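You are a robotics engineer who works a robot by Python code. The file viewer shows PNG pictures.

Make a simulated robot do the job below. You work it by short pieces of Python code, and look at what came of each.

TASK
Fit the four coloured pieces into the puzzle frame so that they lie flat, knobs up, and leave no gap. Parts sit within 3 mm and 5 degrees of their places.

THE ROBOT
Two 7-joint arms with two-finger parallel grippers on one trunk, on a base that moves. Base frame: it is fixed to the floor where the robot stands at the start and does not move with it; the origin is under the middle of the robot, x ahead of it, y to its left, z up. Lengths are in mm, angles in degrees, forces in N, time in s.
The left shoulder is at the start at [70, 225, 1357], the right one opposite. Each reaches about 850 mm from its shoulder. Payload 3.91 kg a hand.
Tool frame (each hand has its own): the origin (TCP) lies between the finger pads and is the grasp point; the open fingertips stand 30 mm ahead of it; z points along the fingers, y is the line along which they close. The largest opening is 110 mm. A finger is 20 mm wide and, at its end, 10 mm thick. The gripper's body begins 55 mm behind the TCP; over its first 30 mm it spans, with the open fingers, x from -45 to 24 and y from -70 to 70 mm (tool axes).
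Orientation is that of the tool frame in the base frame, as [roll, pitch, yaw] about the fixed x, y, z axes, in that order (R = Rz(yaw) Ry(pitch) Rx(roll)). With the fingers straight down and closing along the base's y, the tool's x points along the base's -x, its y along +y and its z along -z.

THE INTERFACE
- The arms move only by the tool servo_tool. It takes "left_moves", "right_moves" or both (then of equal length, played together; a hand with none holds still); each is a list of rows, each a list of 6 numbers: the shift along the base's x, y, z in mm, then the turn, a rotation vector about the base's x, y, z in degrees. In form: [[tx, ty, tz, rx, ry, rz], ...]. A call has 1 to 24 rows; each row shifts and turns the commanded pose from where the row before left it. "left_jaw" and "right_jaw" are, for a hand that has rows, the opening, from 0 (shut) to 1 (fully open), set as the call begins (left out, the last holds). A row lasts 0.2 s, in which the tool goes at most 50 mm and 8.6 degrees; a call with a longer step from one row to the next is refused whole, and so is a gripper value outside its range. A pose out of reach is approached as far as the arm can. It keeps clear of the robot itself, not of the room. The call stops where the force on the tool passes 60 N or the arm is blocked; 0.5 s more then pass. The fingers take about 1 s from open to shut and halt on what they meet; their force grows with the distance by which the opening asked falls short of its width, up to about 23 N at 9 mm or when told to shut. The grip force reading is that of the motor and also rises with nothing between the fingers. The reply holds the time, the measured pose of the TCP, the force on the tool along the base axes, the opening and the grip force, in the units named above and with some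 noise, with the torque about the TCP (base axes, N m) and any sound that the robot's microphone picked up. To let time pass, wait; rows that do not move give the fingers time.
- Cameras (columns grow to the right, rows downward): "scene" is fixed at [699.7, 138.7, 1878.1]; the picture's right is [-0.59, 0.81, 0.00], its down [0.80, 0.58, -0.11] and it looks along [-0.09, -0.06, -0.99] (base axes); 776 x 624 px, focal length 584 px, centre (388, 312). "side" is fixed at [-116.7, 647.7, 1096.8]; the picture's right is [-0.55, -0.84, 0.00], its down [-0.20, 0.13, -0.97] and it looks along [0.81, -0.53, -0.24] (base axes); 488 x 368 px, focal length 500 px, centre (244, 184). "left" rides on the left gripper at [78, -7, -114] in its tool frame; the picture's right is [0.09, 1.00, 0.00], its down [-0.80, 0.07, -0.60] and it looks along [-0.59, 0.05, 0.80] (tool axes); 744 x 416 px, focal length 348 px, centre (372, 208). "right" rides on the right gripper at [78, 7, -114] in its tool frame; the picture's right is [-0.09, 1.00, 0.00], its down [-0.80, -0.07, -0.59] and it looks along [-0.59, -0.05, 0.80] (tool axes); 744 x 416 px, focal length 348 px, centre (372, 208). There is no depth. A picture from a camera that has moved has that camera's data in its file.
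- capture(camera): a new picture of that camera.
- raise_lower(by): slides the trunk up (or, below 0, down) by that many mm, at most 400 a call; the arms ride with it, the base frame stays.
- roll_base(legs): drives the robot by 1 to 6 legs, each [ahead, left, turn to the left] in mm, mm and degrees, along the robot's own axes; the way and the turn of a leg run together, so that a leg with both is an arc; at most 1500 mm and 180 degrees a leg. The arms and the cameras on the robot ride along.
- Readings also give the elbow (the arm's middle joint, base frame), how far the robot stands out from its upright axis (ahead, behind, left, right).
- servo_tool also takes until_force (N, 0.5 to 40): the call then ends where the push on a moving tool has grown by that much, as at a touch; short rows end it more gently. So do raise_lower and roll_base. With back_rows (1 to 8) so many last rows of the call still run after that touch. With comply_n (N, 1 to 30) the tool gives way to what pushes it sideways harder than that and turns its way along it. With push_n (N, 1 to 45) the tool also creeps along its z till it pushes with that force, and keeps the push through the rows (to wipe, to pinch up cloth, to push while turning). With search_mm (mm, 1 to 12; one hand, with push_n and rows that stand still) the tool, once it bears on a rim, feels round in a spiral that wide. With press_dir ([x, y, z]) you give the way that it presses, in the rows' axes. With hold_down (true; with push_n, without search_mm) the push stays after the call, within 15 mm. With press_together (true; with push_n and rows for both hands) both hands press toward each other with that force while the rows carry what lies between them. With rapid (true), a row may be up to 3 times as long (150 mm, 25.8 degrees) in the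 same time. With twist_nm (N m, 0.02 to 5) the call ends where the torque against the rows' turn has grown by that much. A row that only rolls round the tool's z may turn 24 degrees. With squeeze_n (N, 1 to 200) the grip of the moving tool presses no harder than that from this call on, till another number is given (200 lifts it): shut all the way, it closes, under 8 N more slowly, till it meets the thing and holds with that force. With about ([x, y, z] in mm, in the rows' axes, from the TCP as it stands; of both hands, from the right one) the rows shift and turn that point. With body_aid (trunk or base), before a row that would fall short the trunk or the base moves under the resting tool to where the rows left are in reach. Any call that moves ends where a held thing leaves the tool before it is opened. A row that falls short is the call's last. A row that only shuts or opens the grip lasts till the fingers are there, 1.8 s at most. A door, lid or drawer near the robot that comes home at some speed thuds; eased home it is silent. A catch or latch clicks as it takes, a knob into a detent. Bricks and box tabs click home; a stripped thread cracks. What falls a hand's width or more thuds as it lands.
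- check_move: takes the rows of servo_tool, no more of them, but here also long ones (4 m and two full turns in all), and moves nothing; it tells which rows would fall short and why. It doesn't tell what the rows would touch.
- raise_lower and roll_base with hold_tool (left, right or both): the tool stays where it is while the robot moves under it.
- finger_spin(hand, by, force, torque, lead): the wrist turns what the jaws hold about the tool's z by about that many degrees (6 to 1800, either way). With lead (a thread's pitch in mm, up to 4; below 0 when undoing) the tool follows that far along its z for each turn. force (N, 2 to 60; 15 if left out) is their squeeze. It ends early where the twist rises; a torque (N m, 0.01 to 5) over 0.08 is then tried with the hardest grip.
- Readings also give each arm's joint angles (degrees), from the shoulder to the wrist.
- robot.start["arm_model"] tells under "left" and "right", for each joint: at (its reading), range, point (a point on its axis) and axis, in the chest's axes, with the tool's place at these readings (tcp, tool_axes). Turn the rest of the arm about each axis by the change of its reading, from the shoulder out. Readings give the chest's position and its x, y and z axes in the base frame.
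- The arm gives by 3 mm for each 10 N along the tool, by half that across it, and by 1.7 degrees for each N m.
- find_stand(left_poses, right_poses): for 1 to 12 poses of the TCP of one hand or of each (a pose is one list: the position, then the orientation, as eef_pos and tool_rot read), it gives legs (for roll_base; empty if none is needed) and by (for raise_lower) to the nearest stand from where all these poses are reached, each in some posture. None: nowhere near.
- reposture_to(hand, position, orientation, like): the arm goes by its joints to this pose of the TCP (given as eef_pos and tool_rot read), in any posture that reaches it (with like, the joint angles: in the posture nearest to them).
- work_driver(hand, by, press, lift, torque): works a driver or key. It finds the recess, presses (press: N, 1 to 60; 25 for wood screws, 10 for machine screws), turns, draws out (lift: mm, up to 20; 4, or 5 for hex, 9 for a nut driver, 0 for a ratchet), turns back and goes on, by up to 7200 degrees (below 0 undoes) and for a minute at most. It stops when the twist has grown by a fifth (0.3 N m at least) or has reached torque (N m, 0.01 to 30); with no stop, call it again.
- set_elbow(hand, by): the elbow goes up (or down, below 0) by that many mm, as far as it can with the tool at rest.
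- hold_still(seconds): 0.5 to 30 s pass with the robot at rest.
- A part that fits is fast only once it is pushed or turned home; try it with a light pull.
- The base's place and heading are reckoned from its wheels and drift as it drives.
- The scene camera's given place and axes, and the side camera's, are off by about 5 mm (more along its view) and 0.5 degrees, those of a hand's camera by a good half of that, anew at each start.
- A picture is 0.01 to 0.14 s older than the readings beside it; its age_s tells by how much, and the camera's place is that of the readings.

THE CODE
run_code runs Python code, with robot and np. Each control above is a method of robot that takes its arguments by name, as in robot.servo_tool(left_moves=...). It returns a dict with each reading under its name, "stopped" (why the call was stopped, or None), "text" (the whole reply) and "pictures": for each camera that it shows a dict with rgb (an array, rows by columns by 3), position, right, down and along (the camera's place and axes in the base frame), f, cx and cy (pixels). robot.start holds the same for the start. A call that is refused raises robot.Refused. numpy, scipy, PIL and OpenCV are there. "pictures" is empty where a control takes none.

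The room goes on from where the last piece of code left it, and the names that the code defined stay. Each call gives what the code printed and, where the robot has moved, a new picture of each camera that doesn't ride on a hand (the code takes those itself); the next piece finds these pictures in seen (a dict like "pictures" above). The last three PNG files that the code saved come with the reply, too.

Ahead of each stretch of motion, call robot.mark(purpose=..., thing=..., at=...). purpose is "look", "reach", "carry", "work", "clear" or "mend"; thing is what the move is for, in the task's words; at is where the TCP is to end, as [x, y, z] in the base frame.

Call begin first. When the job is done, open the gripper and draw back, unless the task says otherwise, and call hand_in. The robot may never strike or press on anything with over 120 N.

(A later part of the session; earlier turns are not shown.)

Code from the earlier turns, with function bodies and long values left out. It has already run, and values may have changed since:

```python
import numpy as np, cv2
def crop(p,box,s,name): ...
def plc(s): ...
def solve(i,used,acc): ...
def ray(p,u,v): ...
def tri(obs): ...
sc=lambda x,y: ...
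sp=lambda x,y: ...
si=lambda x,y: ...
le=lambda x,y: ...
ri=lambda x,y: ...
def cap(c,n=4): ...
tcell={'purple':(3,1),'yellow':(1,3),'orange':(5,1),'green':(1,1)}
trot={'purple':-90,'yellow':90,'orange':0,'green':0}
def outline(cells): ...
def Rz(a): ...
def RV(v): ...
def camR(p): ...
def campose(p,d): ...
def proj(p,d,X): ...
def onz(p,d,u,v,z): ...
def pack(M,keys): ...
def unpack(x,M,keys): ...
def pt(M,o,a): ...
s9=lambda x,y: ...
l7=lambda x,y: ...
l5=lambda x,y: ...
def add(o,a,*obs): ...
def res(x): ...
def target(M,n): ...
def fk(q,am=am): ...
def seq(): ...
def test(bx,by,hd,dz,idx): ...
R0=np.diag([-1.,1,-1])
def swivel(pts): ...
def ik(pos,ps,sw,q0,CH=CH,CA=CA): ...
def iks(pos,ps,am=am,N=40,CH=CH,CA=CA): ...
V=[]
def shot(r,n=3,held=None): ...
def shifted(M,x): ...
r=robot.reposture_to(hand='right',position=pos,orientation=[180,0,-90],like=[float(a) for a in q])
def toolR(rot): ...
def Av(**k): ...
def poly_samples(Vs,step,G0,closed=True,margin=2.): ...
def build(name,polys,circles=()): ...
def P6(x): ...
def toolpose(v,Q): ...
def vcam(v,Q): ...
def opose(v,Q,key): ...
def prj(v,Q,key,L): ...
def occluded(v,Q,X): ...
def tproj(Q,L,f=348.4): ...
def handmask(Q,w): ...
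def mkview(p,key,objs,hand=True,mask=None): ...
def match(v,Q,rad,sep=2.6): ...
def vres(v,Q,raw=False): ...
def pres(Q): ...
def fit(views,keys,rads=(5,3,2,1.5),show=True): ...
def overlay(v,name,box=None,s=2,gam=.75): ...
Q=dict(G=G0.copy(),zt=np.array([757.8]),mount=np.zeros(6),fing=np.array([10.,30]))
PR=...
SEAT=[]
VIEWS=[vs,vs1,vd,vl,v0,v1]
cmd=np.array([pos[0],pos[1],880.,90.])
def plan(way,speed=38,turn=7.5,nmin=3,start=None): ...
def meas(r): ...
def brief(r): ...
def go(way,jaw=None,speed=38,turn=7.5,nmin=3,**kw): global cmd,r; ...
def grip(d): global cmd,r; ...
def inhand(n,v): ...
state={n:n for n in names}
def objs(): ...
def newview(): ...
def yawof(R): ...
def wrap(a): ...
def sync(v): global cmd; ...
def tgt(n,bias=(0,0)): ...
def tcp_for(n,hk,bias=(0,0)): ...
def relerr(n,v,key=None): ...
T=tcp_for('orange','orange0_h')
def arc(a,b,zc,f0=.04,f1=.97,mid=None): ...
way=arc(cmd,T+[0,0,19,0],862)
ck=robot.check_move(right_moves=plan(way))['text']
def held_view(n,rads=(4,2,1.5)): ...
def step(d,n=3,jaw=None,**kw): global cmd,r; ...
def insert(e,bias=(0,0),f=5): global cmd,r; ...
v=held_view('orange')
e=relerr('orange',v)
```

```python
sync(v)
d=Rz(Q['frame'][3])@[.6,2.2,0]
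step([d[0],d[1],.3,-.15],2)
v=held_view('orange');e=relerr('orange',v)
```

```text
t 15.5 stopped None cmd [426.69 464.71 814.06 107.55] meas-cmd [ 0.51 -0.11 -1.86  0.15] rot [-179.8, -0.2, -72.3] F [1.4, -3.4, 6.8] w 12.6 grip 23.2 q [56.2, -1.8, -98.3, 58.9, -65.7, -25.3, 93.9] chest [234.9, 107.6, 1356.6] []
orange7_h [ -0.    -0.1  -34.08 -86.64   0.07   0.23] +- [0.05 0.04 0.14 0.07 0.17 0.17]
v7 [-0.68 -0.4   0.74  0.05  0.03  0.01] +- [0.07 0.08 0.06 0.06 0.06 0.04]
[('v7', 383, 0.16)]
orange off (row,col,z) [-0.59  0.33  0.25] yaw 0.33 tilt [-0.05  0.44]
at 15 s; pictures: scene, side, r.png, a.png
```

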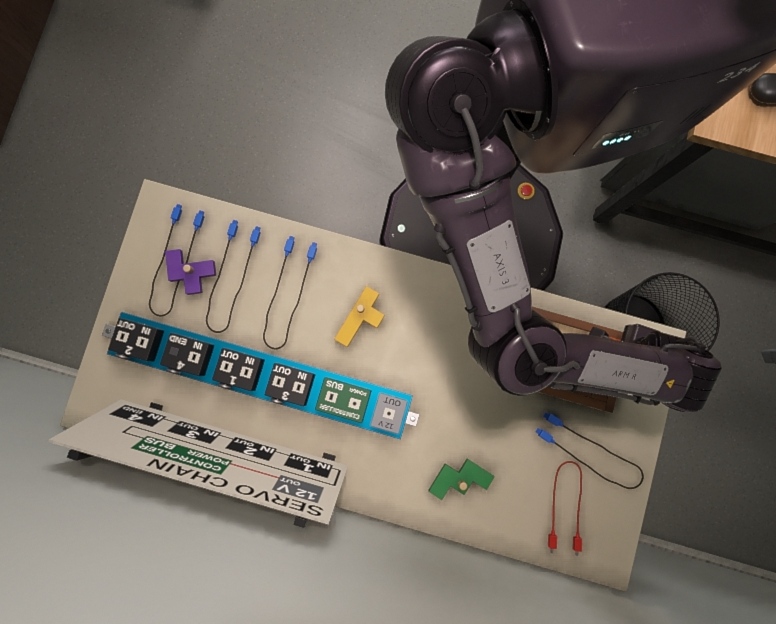

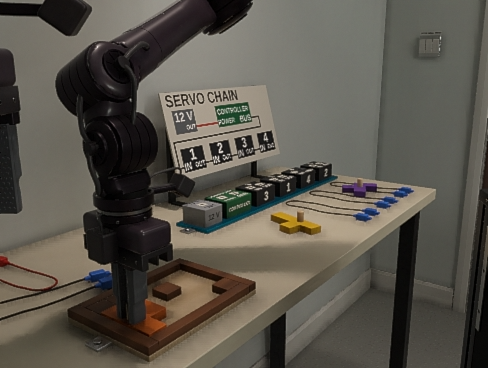

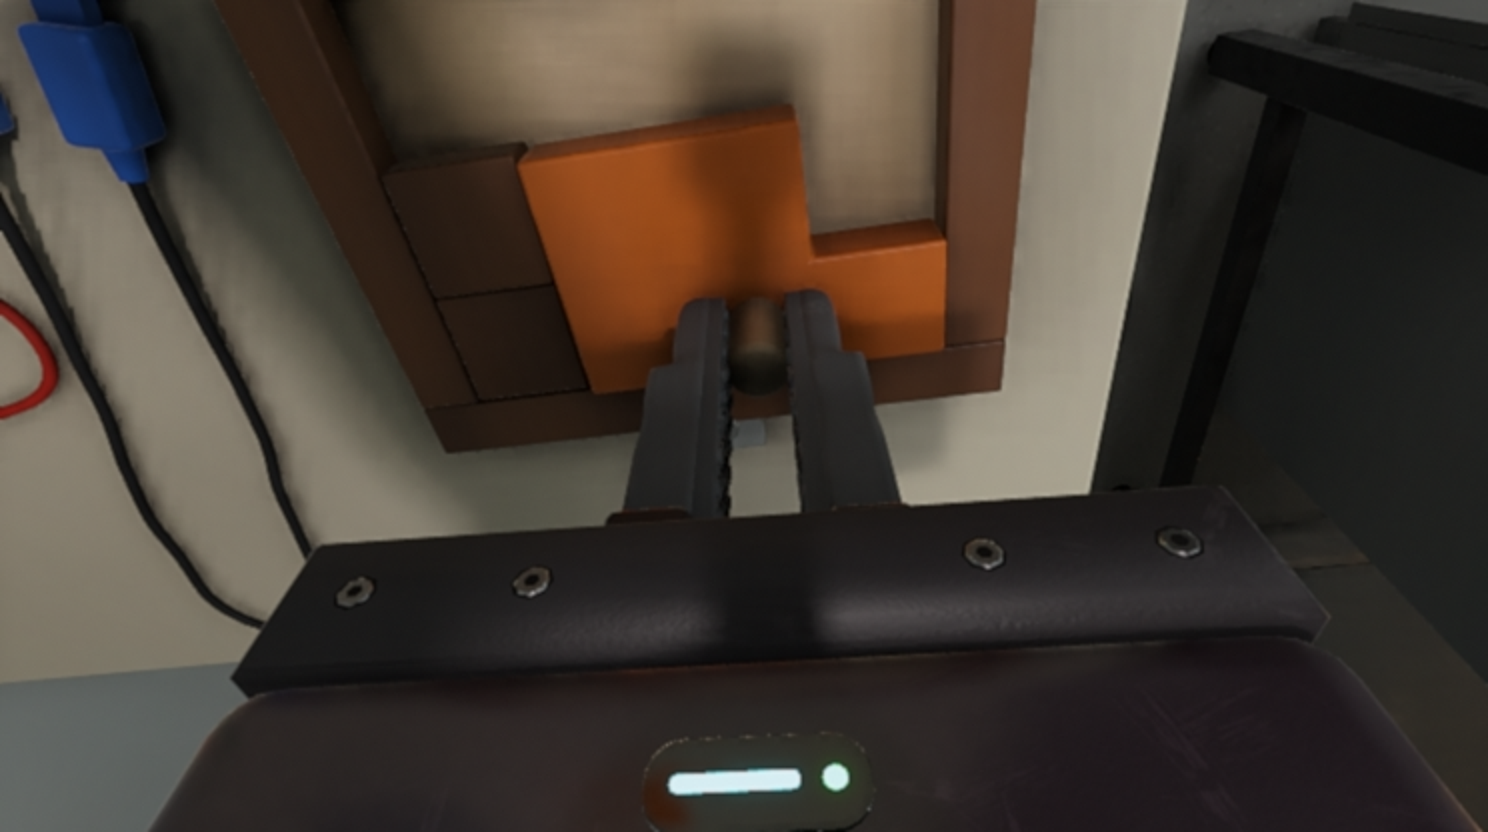

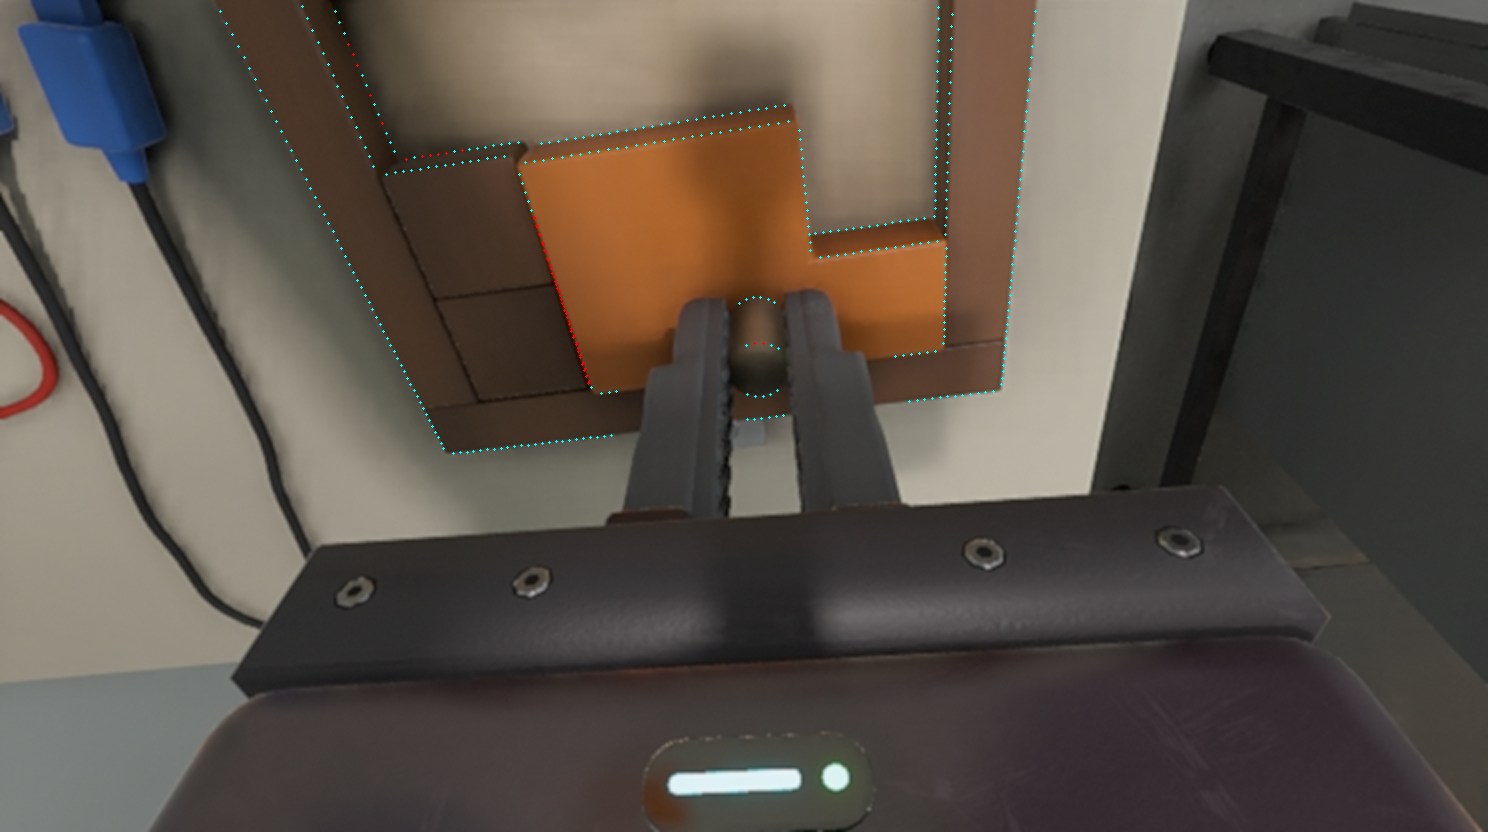

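```python
def release(n):
    global r,cmd
    t,R=opose(v,Q,state[n]);k=n+'_p';Q[k]=np.r_[t,yawof(R),0,0];SEAT.append(k);state[n]=k
    sync(v)
    robot.mark(purpose='clear',thing=n+' piece',at=[float(cmd[0]),float(cmd[1]),float(cmd[2]+35)])
    r=robot.servo_tool(right_moves=[[0,0,.8,0,0,0]]+[[0]*6]*2,right_jaw=.33);cmd[2]+=.8;brief(r)
    w=newview();fit([w],[k,w['key']],(4,2,1.5));relerr(n,w);sync(w);return w
v=release('orange')
def reach(n,ps,zc=875,mid=None,up=35):
    k=Q[n];g=np.array([k[0],k[1],k[2]+33.5,ps])
    way=arc(cmd,g+[0,0,up,0],zc,mid=mid)
    ck=robot.check_move(right_moves=plan(way)+[[0,0,-up,0,0,0]])['text'];print(ck)
    assert 'every row' in ck
    robot.mark(purpose='reach',thing=n+' piece',at=[float(a) for a in g[:3]])
    go(way);w=newview();fit([w],[n],(8,5,3,2),False);fit([w],[n,w['key']],(2,1.5));overlay(w,'a.png');sync(w);return w
v=reach('green',90)
```

```text
t 17.4 stopped None cmd [426.4  463.8  814.62 107.7 ] meas-cmd [ 0.5   1.3  -2.82 -0.1 ] rot [-179.9, -0.2, -72.4] F [0.5, -0.3, 1.4] w 36.5 grip 0.1 q [56.2, -1.6, -98.2, 59.2, -65.6, -25.4, 94.1] chest [234.0, 108.5, 1356.6] ['left_mean force: [0.19, -0.54, -0.05]', 'right_mean force: [0.89, 0.3, 1.05]']
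orange_p [426.52 463.93 779.51  20.82  -0.    -0.  ] +- [0.06 0.07 0.05 0.07 0.02 0.02]
v8 [-0.63 -0.31  0.73  0.05  0.03  0.  ] +- [0.07 0.08 0.06 0.05 0.05 0.04]
[('v8', 385, 0.19)]
orange off (row,col,z) [-0.63  0.65  0.01] yaw 0.09 tilt [0. 0.]
every row is in reach
t 21.0 stopped None cmd [774.92 376.07 839.68  90.  ] meas-cmd [ 2.18  2.23 -0.98  0.  ] rot [179.8, 0.1, -90.0] F [0.3, -0.3, -0.2] w 36.6 grip 0.0 q [62.6, 33.1, -91.6, 54.6, -62.8, -8.8, 73.6] chest [238.5, 107.8, 1357.2] []
green [775.52 375.81 771.2    3.94  -0.    -0.  ] +- [0.41 0.41 0.05 0.1  0.02 0.02]
v9 [-0.   -0.   -0.78  0.04  0.   -0.  ] +- [0.4  0.4  0.17 0.07 0.07 0.07]
[('v9', 206, 0.2)]
at 21 s; pictures: scene, side, r.png, a.png
```

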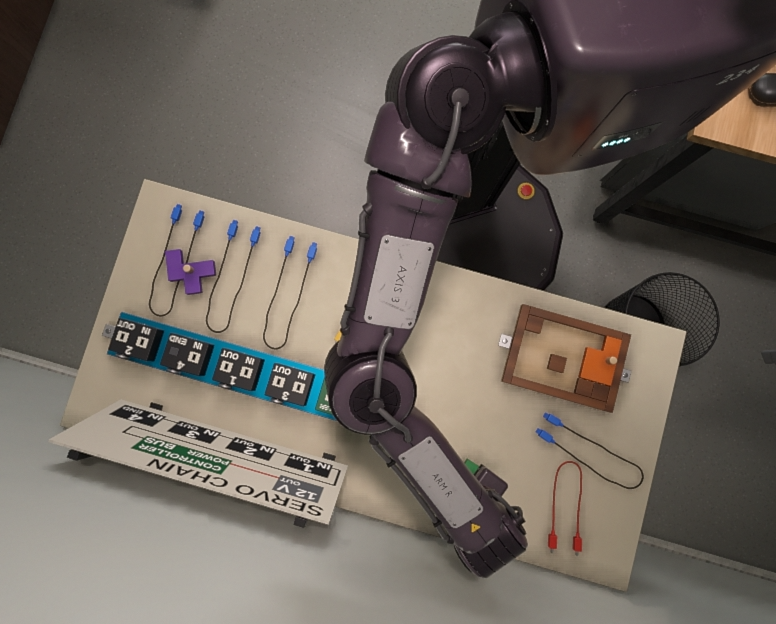

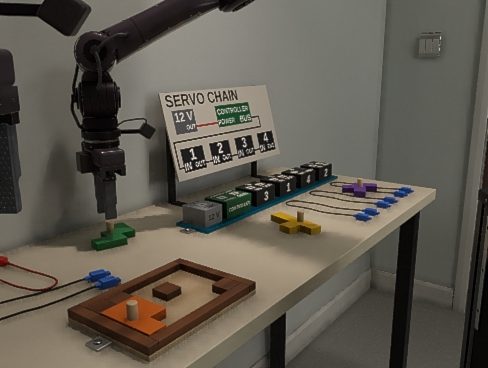

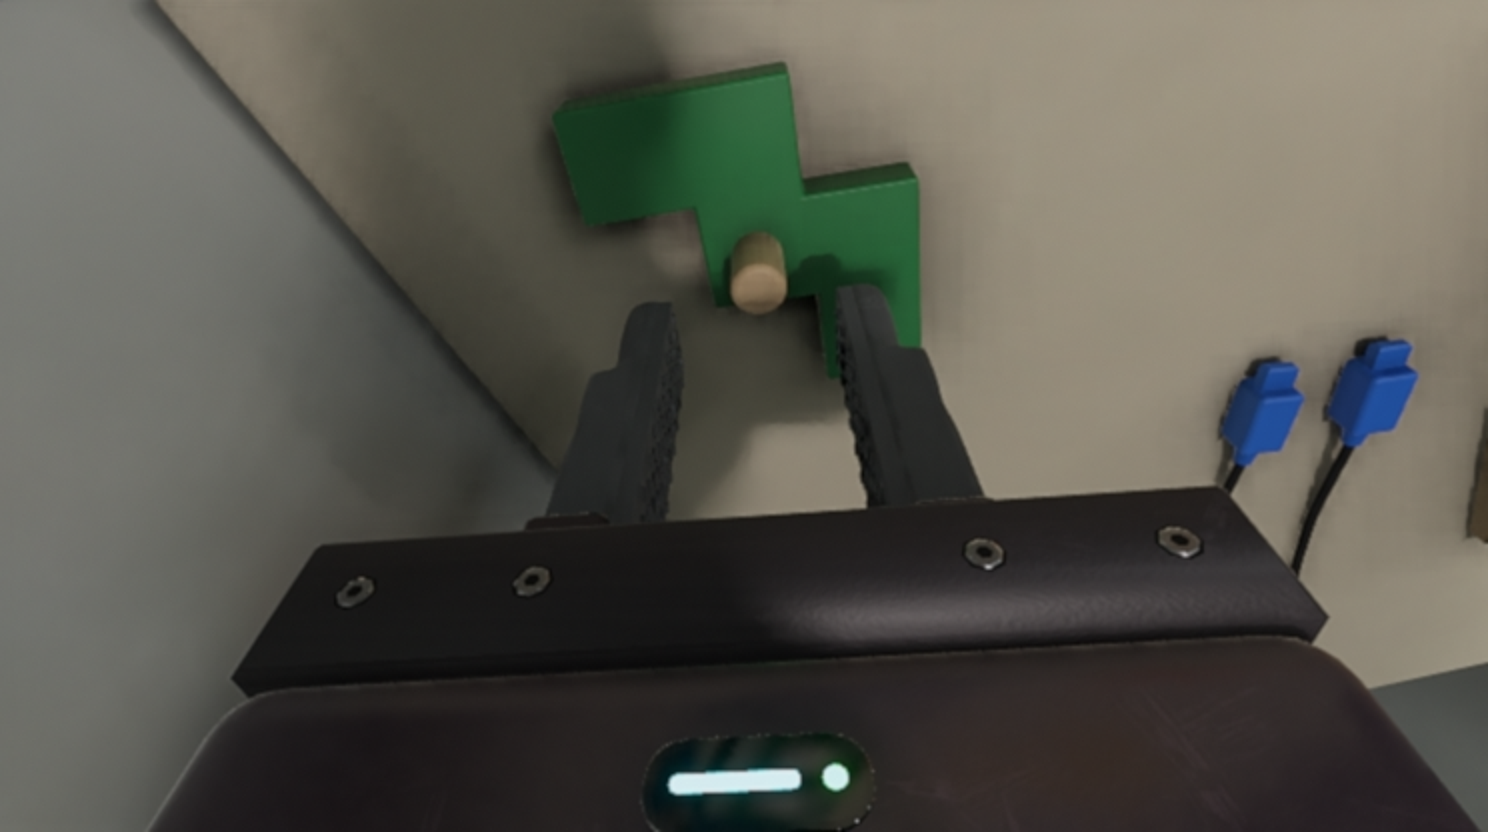

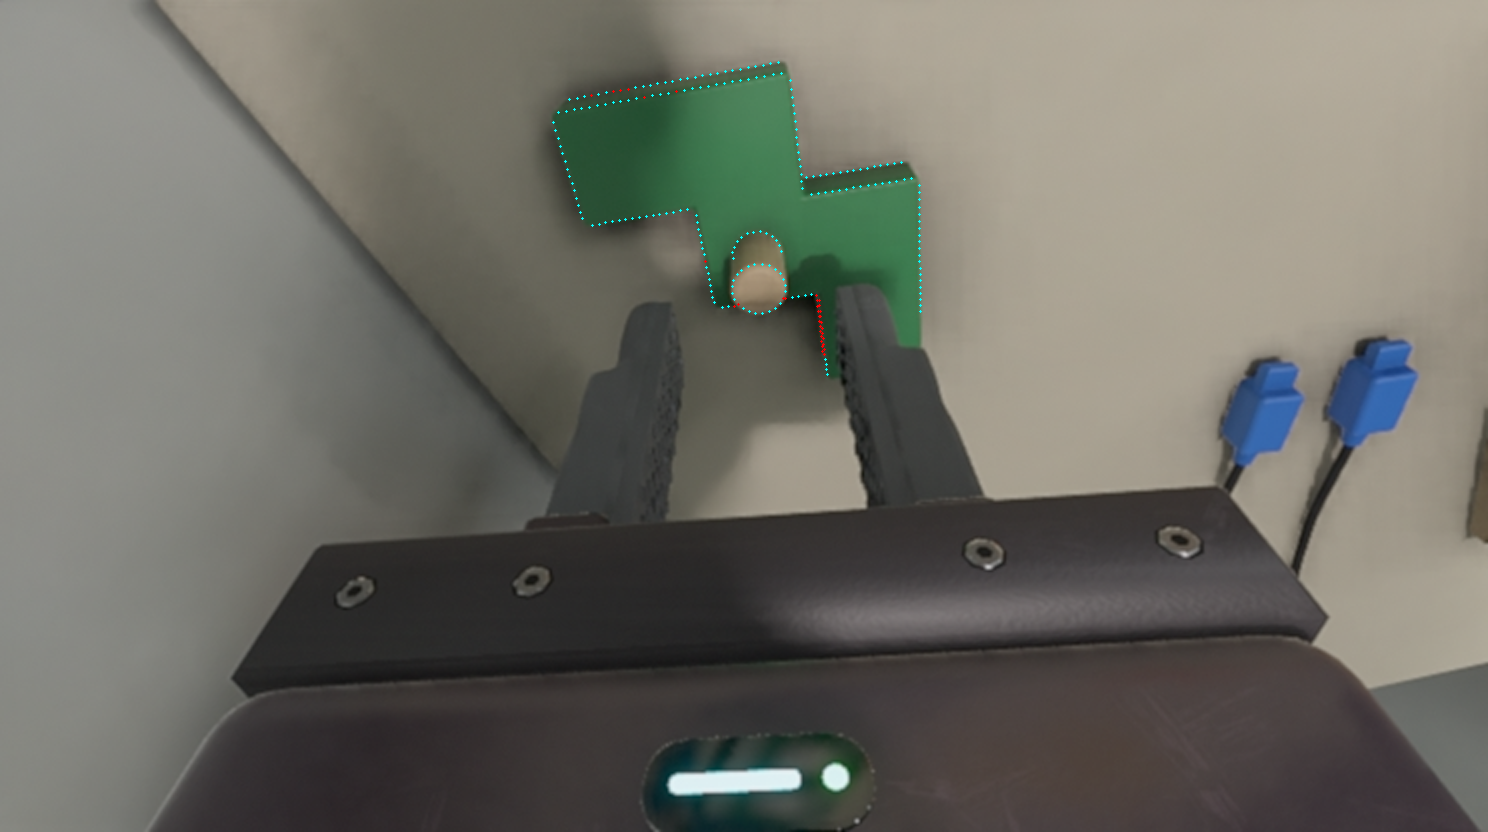

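```python
def pick(n):
    global v
    k=Q[n];g=np.array([k[0],k[1],k[2]+33.5,cmd[3]])
    go([g],speed=20)
    v=newview();PR[v['key']]=(np.zeros(6),np.array([.7]*3+[.08]*3));fit([v],[v['key']],(5,3,1.5));sync(v)
    d=g[:3]-cmd[:3];print('left to go',d);assert np.abs(d).max()<4
    grip([d[0],d[1],0] if np.abs(d[:2]).max()>.8 else [0,0,0])
    hk=n+'0_h';state[n]=hk;v=newview();Q[hk]=inhand(n,v);PR[hk]=(Q[hk].copy(),np.array([3,.3,2,10,.5,1.]))
    fit([v],[hk,v['key']],(6,3,2,1.5));overlay(v,'a.png');sync(v)
pick('green')
```

```text
t 22.2 stopped None cmd [775.52 375.81 804.7   89.95] meas-cmd [ 0.68 -1.31  0.3   0.05] rot [179.8, 0.1, -90.0] F [1.1, 0.5, 0.1] w 36.6 grip 0.1 q [59.5, 29.9, -92.5, 48.2, -58.9, -7.7, 70.7] chest [238.5, 107.7, 1357.2] []
v10 [-0.44 -0.66  0.14  0.02  0.01 -0.04] +- [0.06 0.08 0.16 0.08 0.07 0.05]
[('v10', 191, 0.27)]
left to go [ 0.59  2.15 -0.45]
t 23.0 stopped None cmd [775.52 375.81 805.15  89.91] meas-cmd [-0.12 -1.41  1.05  0.09] rot [179.8, 0.1, -90.0] F [-0.6, 0.2, -0.5] w 12.7 grip 22.6 q [59.6, 29.4, -92.5, 47.5, -59.0, -7.5, 70.5] chest [238.4, 107.7, 1357.2] ['left_mean force: [-0.05, 0.02, 0.04]', 'right_mean force: [-0.08, 0.05, -0.2]']
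green0_h [  0.58  -0.22 -33.81 -86.17   0.21   0.46] +- [0.07 0.04 0.16 0.07 0.19 0.2 ]
v11 [ 0.  0.  0. -0. -0.  0.] +- [0.4  0.4  0.4  0.07 0.07 0.07]
[('v11', 168, 0.17)]
at 23 s; pictures: scene, side, r.png, a.png
```

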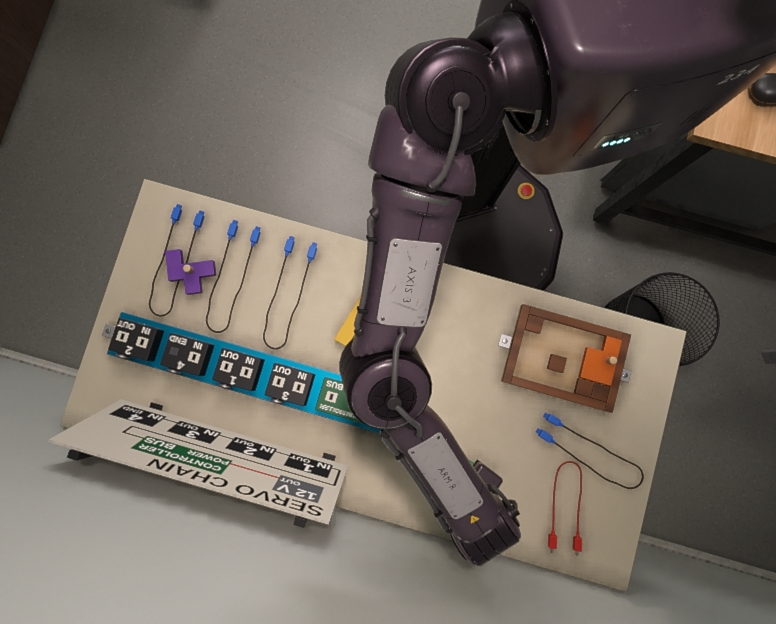

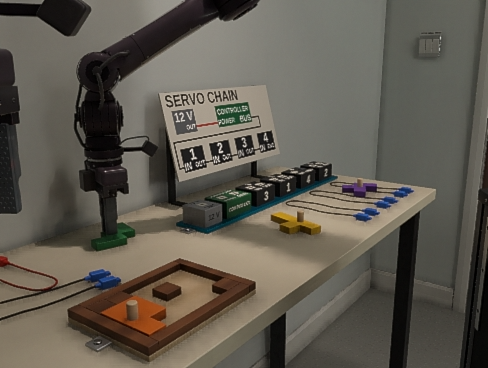

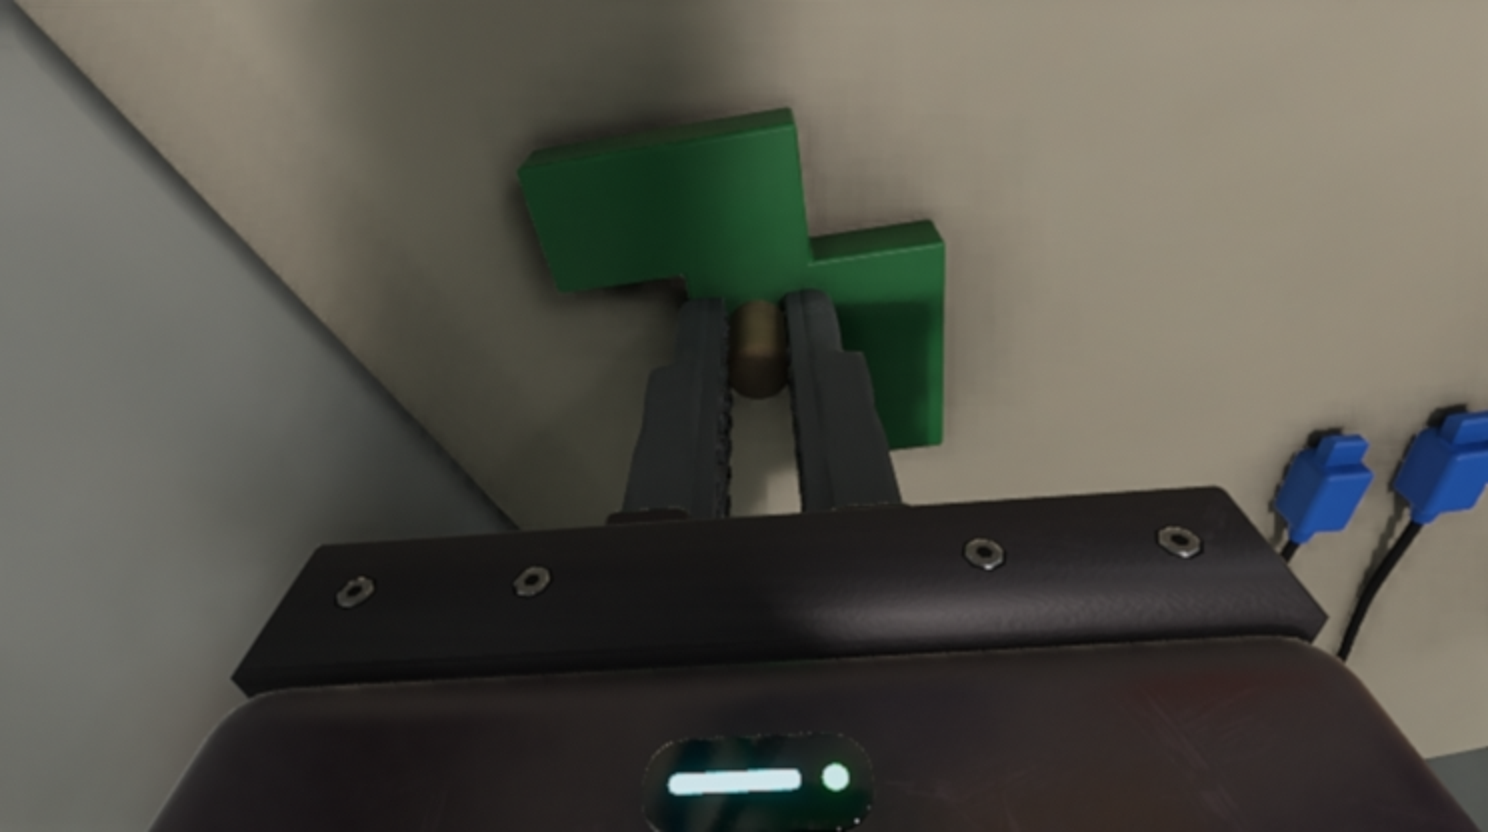

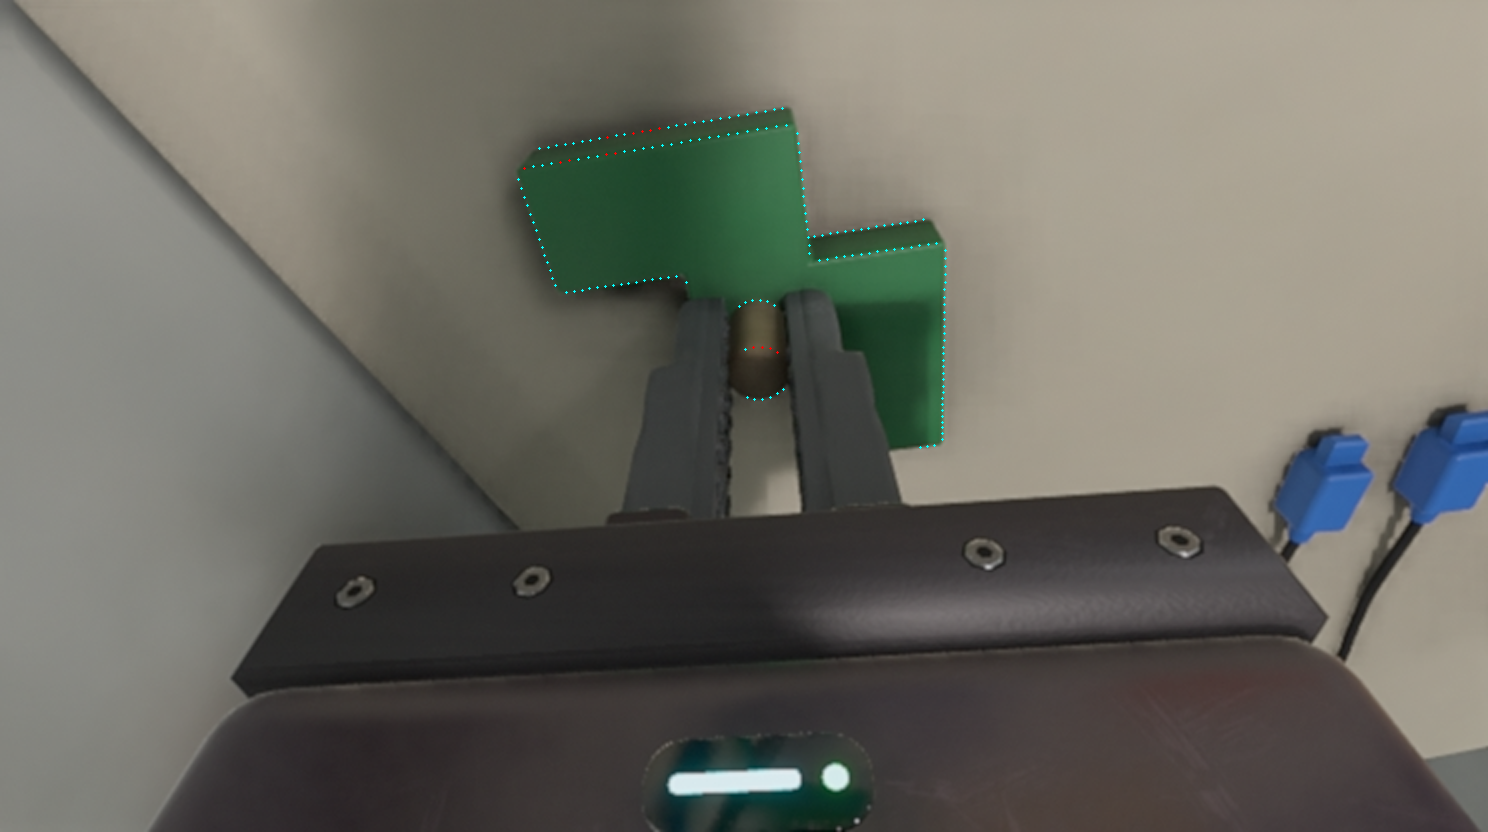

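```python
def carry(n,zc=865,up=20,mid=None,way=None):
    global v
    T=tcp_for(n,state[n]);way=way or arc(cmd,T+[0,0,up,0],zc,mid=mid)
    ck=robot.check_move(right_moves=plan(way))['text'];print(ck,T);assert 'every row' in ck
    robot.mark(purpose='carry',thing=n+' piece',at=[float(a) for a in T[:3]])
    go(way);v=held_view(n,(6,4,2,1.5));sync(v);return relerr(n,v)
e=carry('green',860)
```

```text
every row is in reach [469.82 350.56 813.31 106.91]
t 25.9 stopped None cmd [469.82 350.56 833.31 106.91] meas-cmd [-1.32  2.04  0.59 -0.11] rot [-180.0, -0.2, -73.2] F [0.4, 0.5, -0.5] w 12.7 grip 22.5 q [53.7, 21.8, -96.8, 91.3, -68.8, -33.9, 102.0] chest [236.9, 108.4, 1357.0] []
green12_h [  0.61  -0.13 -34.28 -86.17   0.21   1.43] +- [0.05 0.04 0.12 0.06 0.16 0.23]
v12 [ 0.19  0.09  0.48  0.1  -0.07  0.07] +- [0.11 0.06 0.07 0.05 0.07 0.03]
[('v12', 562, 0.23)]
green off (row,col,z) [-1.32  1.88 20.82] yaw -0.04 tilt [0.24 1.54]
at 26 s; pictures: scene, side, r.png, a.png
```

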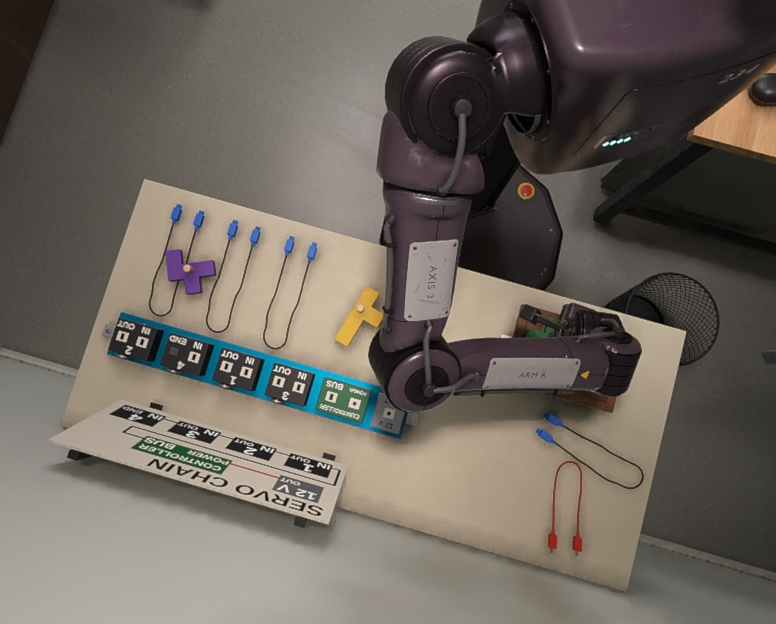

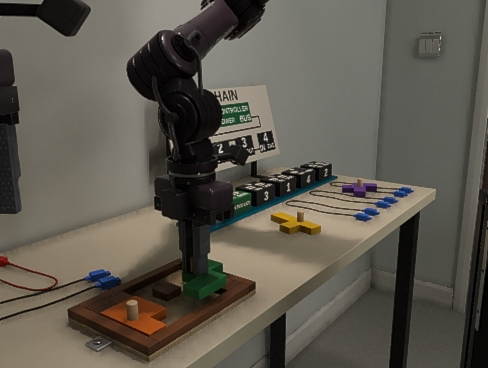

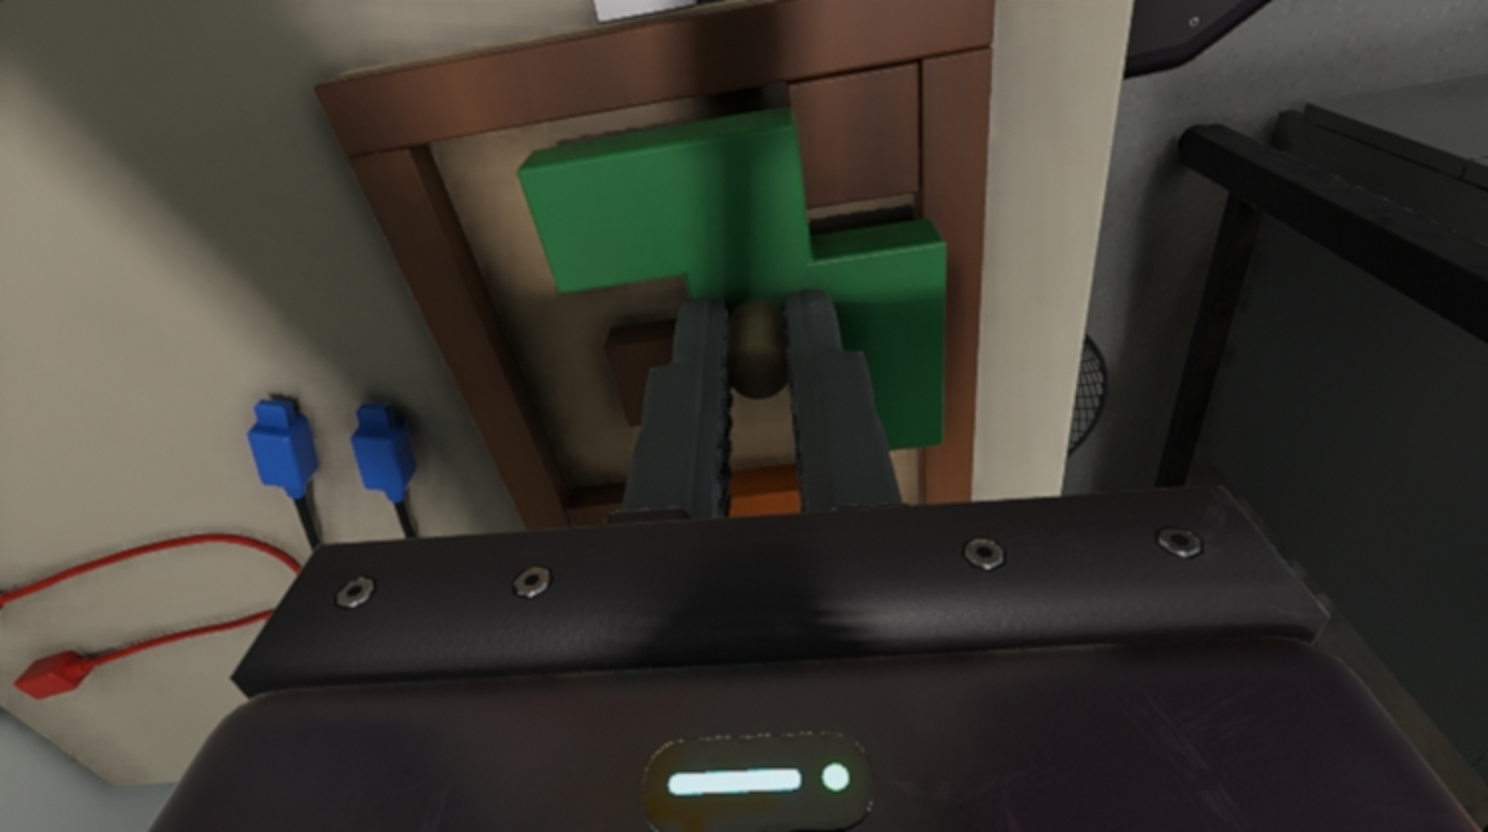

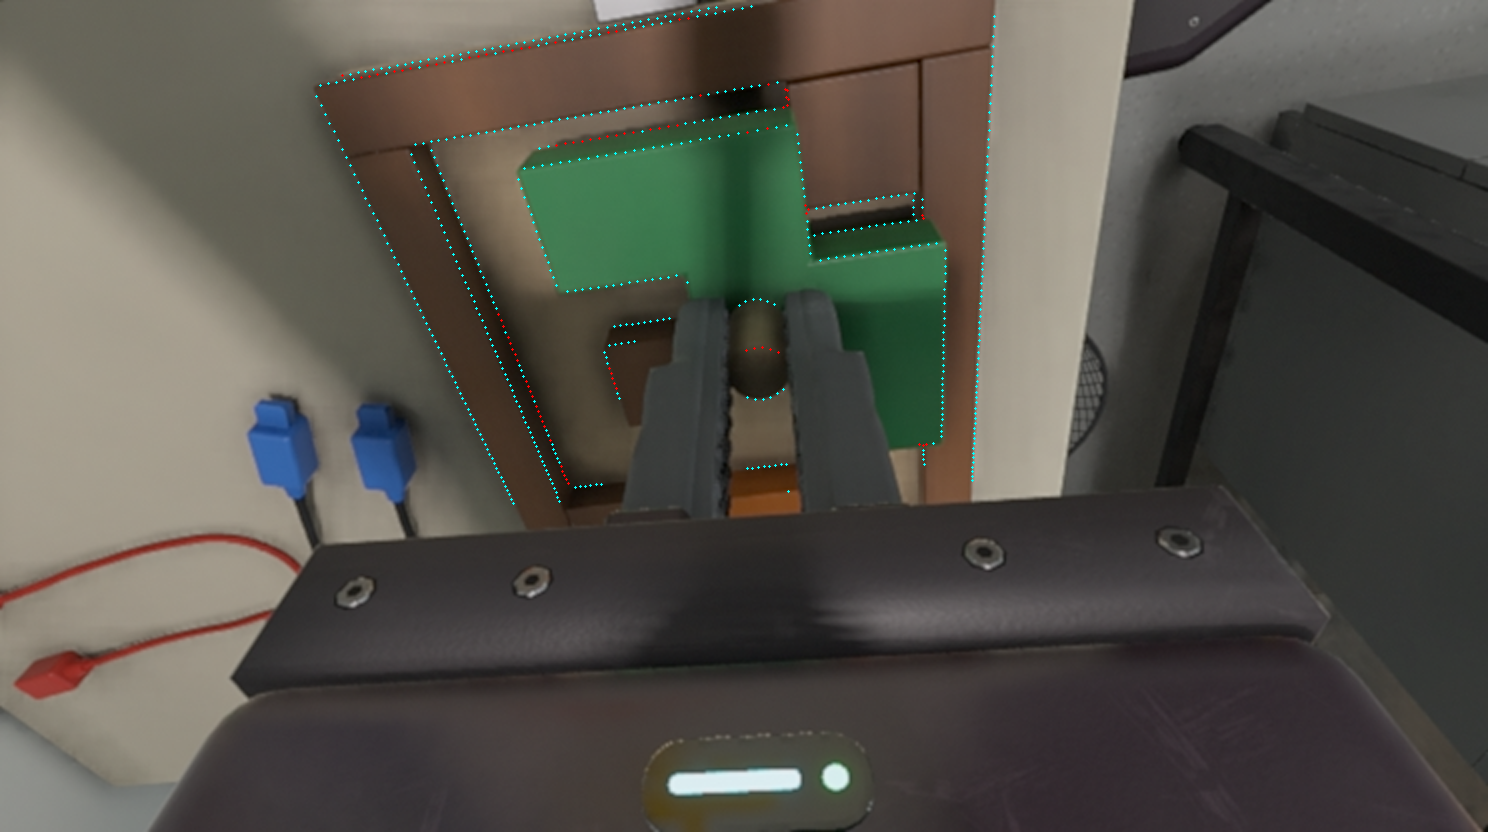

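```python
def held_view(n,rads=(4,2,1.5)):
    old=state[n];k='%s%d_h'%(n,len(V));Q[k]=Q[old].copy();PR[k]=(np.r_[Q[old][:4],0,0],np.array([1,.2,.2,5,.1,.12]));state[n]=k
    v=newview();PR[v['key']]=(np.zeros(6),np.array([.7]*3+[.08]*3));fit([v],[k,v['key']],rads);overlay(v,'a.png');return v
k=state['green'];PR[k]=(np.r_[Q['green0_h'][:4],0,0],np.array([1,.2,.2,5,.1,.12]));fit([v],[k,v['key']],(2,1.5));e=relerr('green',v);sync(v)
step([-e[0],-e[1],13.5-e[2],-e[3]],2)
v=held_view('green');e=relerr('green',v);sync(v)
```

```text
green12_h [  0.63  -0.18 -34.04 -86.18  -0.06   0.2 ] +- [0.05 0.04 0.11 0.06 0.09 0.1 ]
v12 [ 0.19  0.09  0.48  0.09 -0.07  0.07] +- [0.11 0.06 0.07 0.05 0.07 0.03]
[('v12', 561, 0.24)]
green off (row,col,z) [-1.18  2.19 21.06] yaw -0.05 tilt [-0.1   0.33]
t 26.5 stopped None cmd [469.76 350.65 827.03 106.91] meas-cmd [ 0.94  0.85 -0.23 -0.11] rot [-180.0, -0.2, -73.2] F [-1.1, 0.9, -0.6] w 12.7 grip 23.3 q [53.1, 21.8, -97.3, 90.1, -67.2, -34.0, 100.5] chest [236.7, 108.4, 1357.0] []
green13_h [  0.48  -0.01 -33.73 -86.04   0.05   0.16] +- [0.04 0.04 0.1  0.06 0.09 0.1 ]
v13 [-0.7  -0.14 -0.71  0.05 -0.03 -0.01] +- [0.1  0.06 0.06 0.06 0.07 0.03]
[('v13', 563, 0.24)]
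green off (row,col,z) [ 0.15  0.53 13.23] yaw 0.02 tilt [-0.    0.32]
at 27 s; pictures: scene, side, r.png, a.png
```

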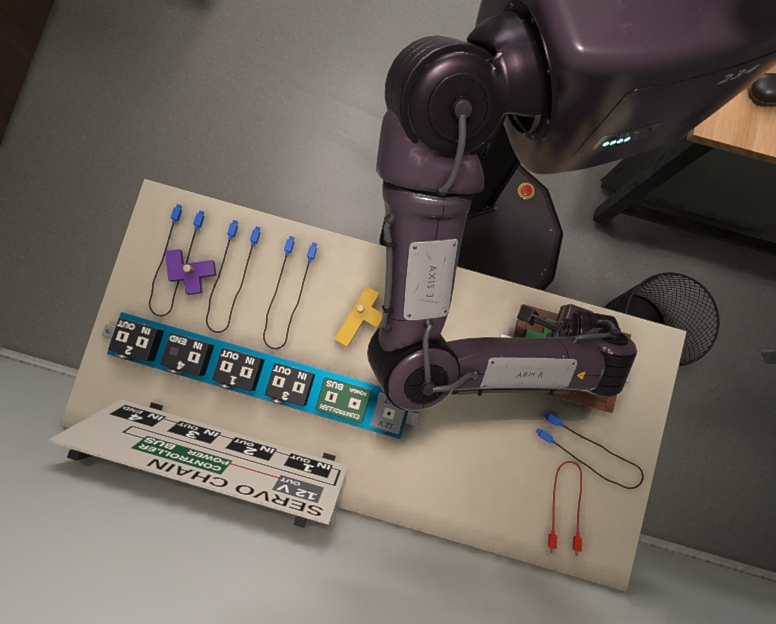

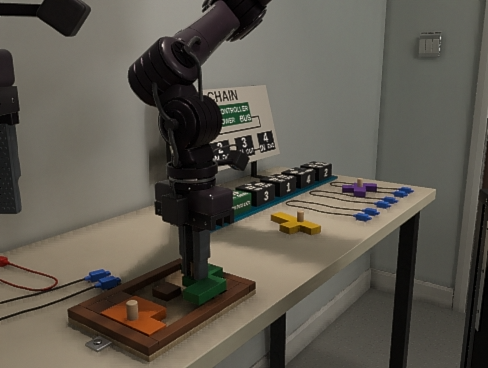

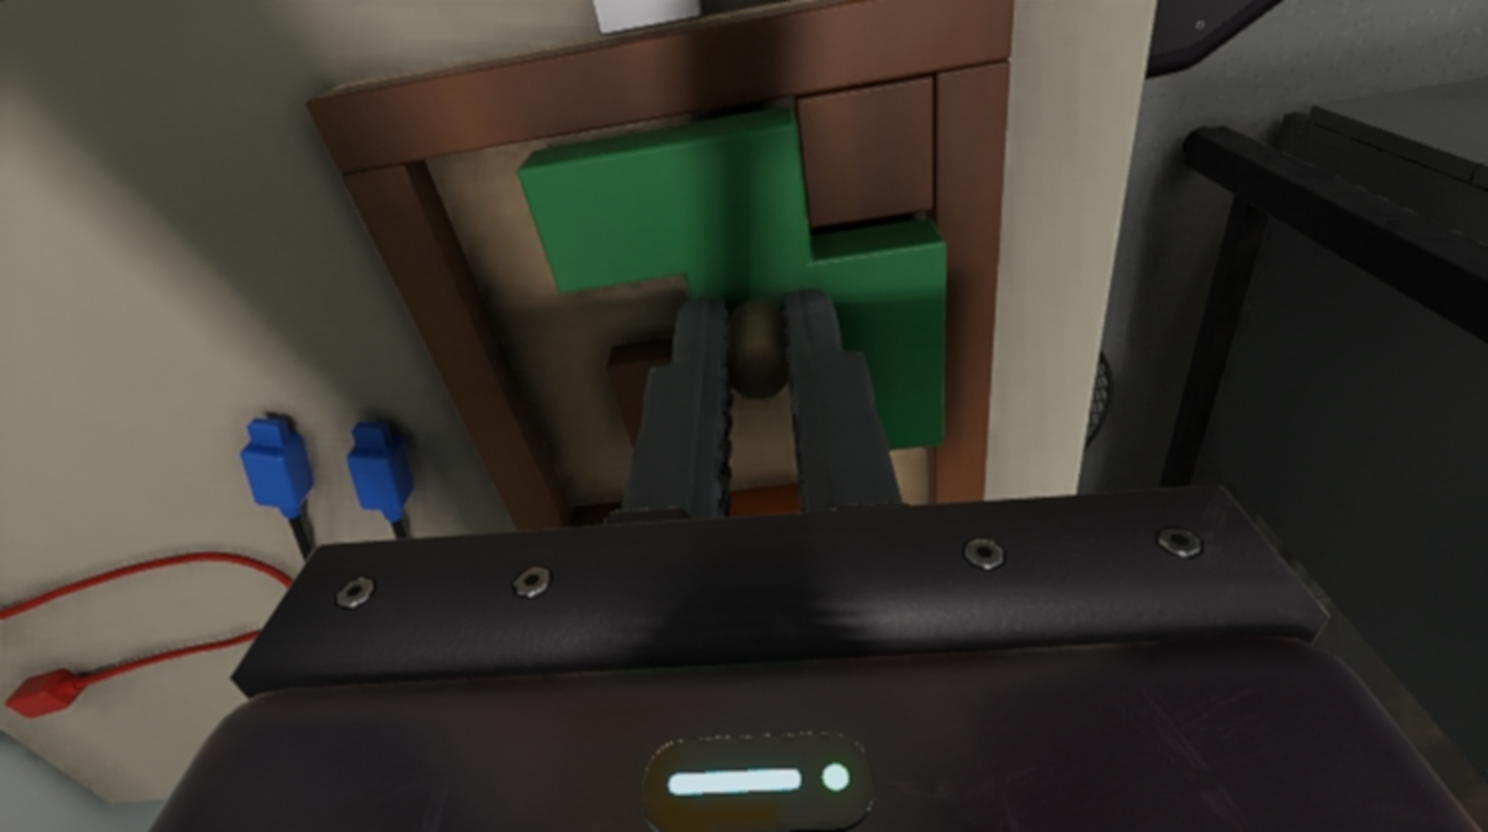

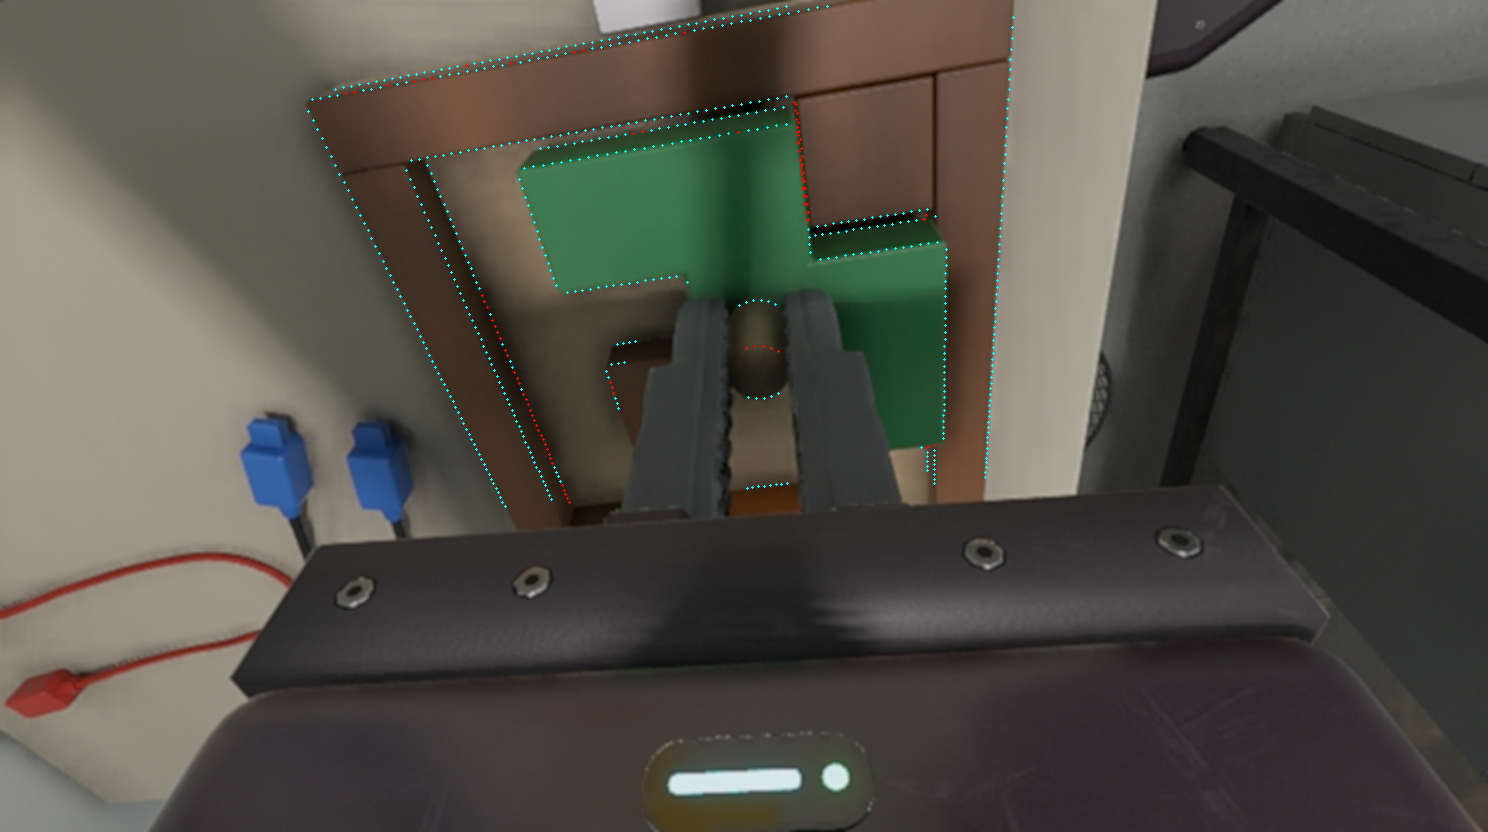

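```python
def insert(e,first=(0,0,0),later=(0,0),f=5,extra=.8):
    global r,cmd
    F=Rz(Q['frame'][3]);a=F@[first[0],first[1],0];b=F@[later[0],later[1],0]
    rows=[[float(a[0]),float(a[1]),-1.,0,0,float(first[2])],[0,0,-2.,0,0,0],[0,0,-2.5,0,0,0]]
    rest=e[2]-5.5+extra
    rows+=[[float(b[0]/2),float(b[1]/2),float(-rest/3),0,0,0]]*2+[[0,0,float(-rest/3),0,0,0]]
    r=robot.servo_tool(right_moves=rows,until_force=f);cmd=cmd+np.array(rows).sum(0)[[0,1,2,5]];brief(r)
insert(e,later=(-.8,-.7))
v=held_view('green');e=relerr('green',v);sync(v)
```

```text
t 28.5 stopped stopped in row 6 (right hand): the force on the tool changed by as much as was asked; the commanded pose now lies on the row's line, as far along as the tool got cmd [469.35 350.47 812.43 106.78] meas-cmd [1.65 0.13 0.67 0.02] rot [180.0, 0.0, -73.2] F [-0.7, 2.9, -1.2] w 12.7 grip 22.9 q [52.0, 21.8, -98.0, 88.5, -64.6, -34.4, 98.4] chest [235.1, 108.8, 1355.5] []
green14_h [  0.57  -0.15 -33.79 -86.14   0.02   0.01] +- [0.06 0.08 0.14 0.08 0.1  0.11]
v14 [-0.06 -0.09 -0.05  0.02 -0.02 -0.02] +- [0.08 0.05 0.06 0.06 0.07 0.02]
[('v14', 487, 0.2)]
green off (row,col,z) [-0.21 -0.3   0.15] yaw -0.14 tilt [-0.03  0.02]
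at 29 s; pictures: scene, side, r.png, a.png
```

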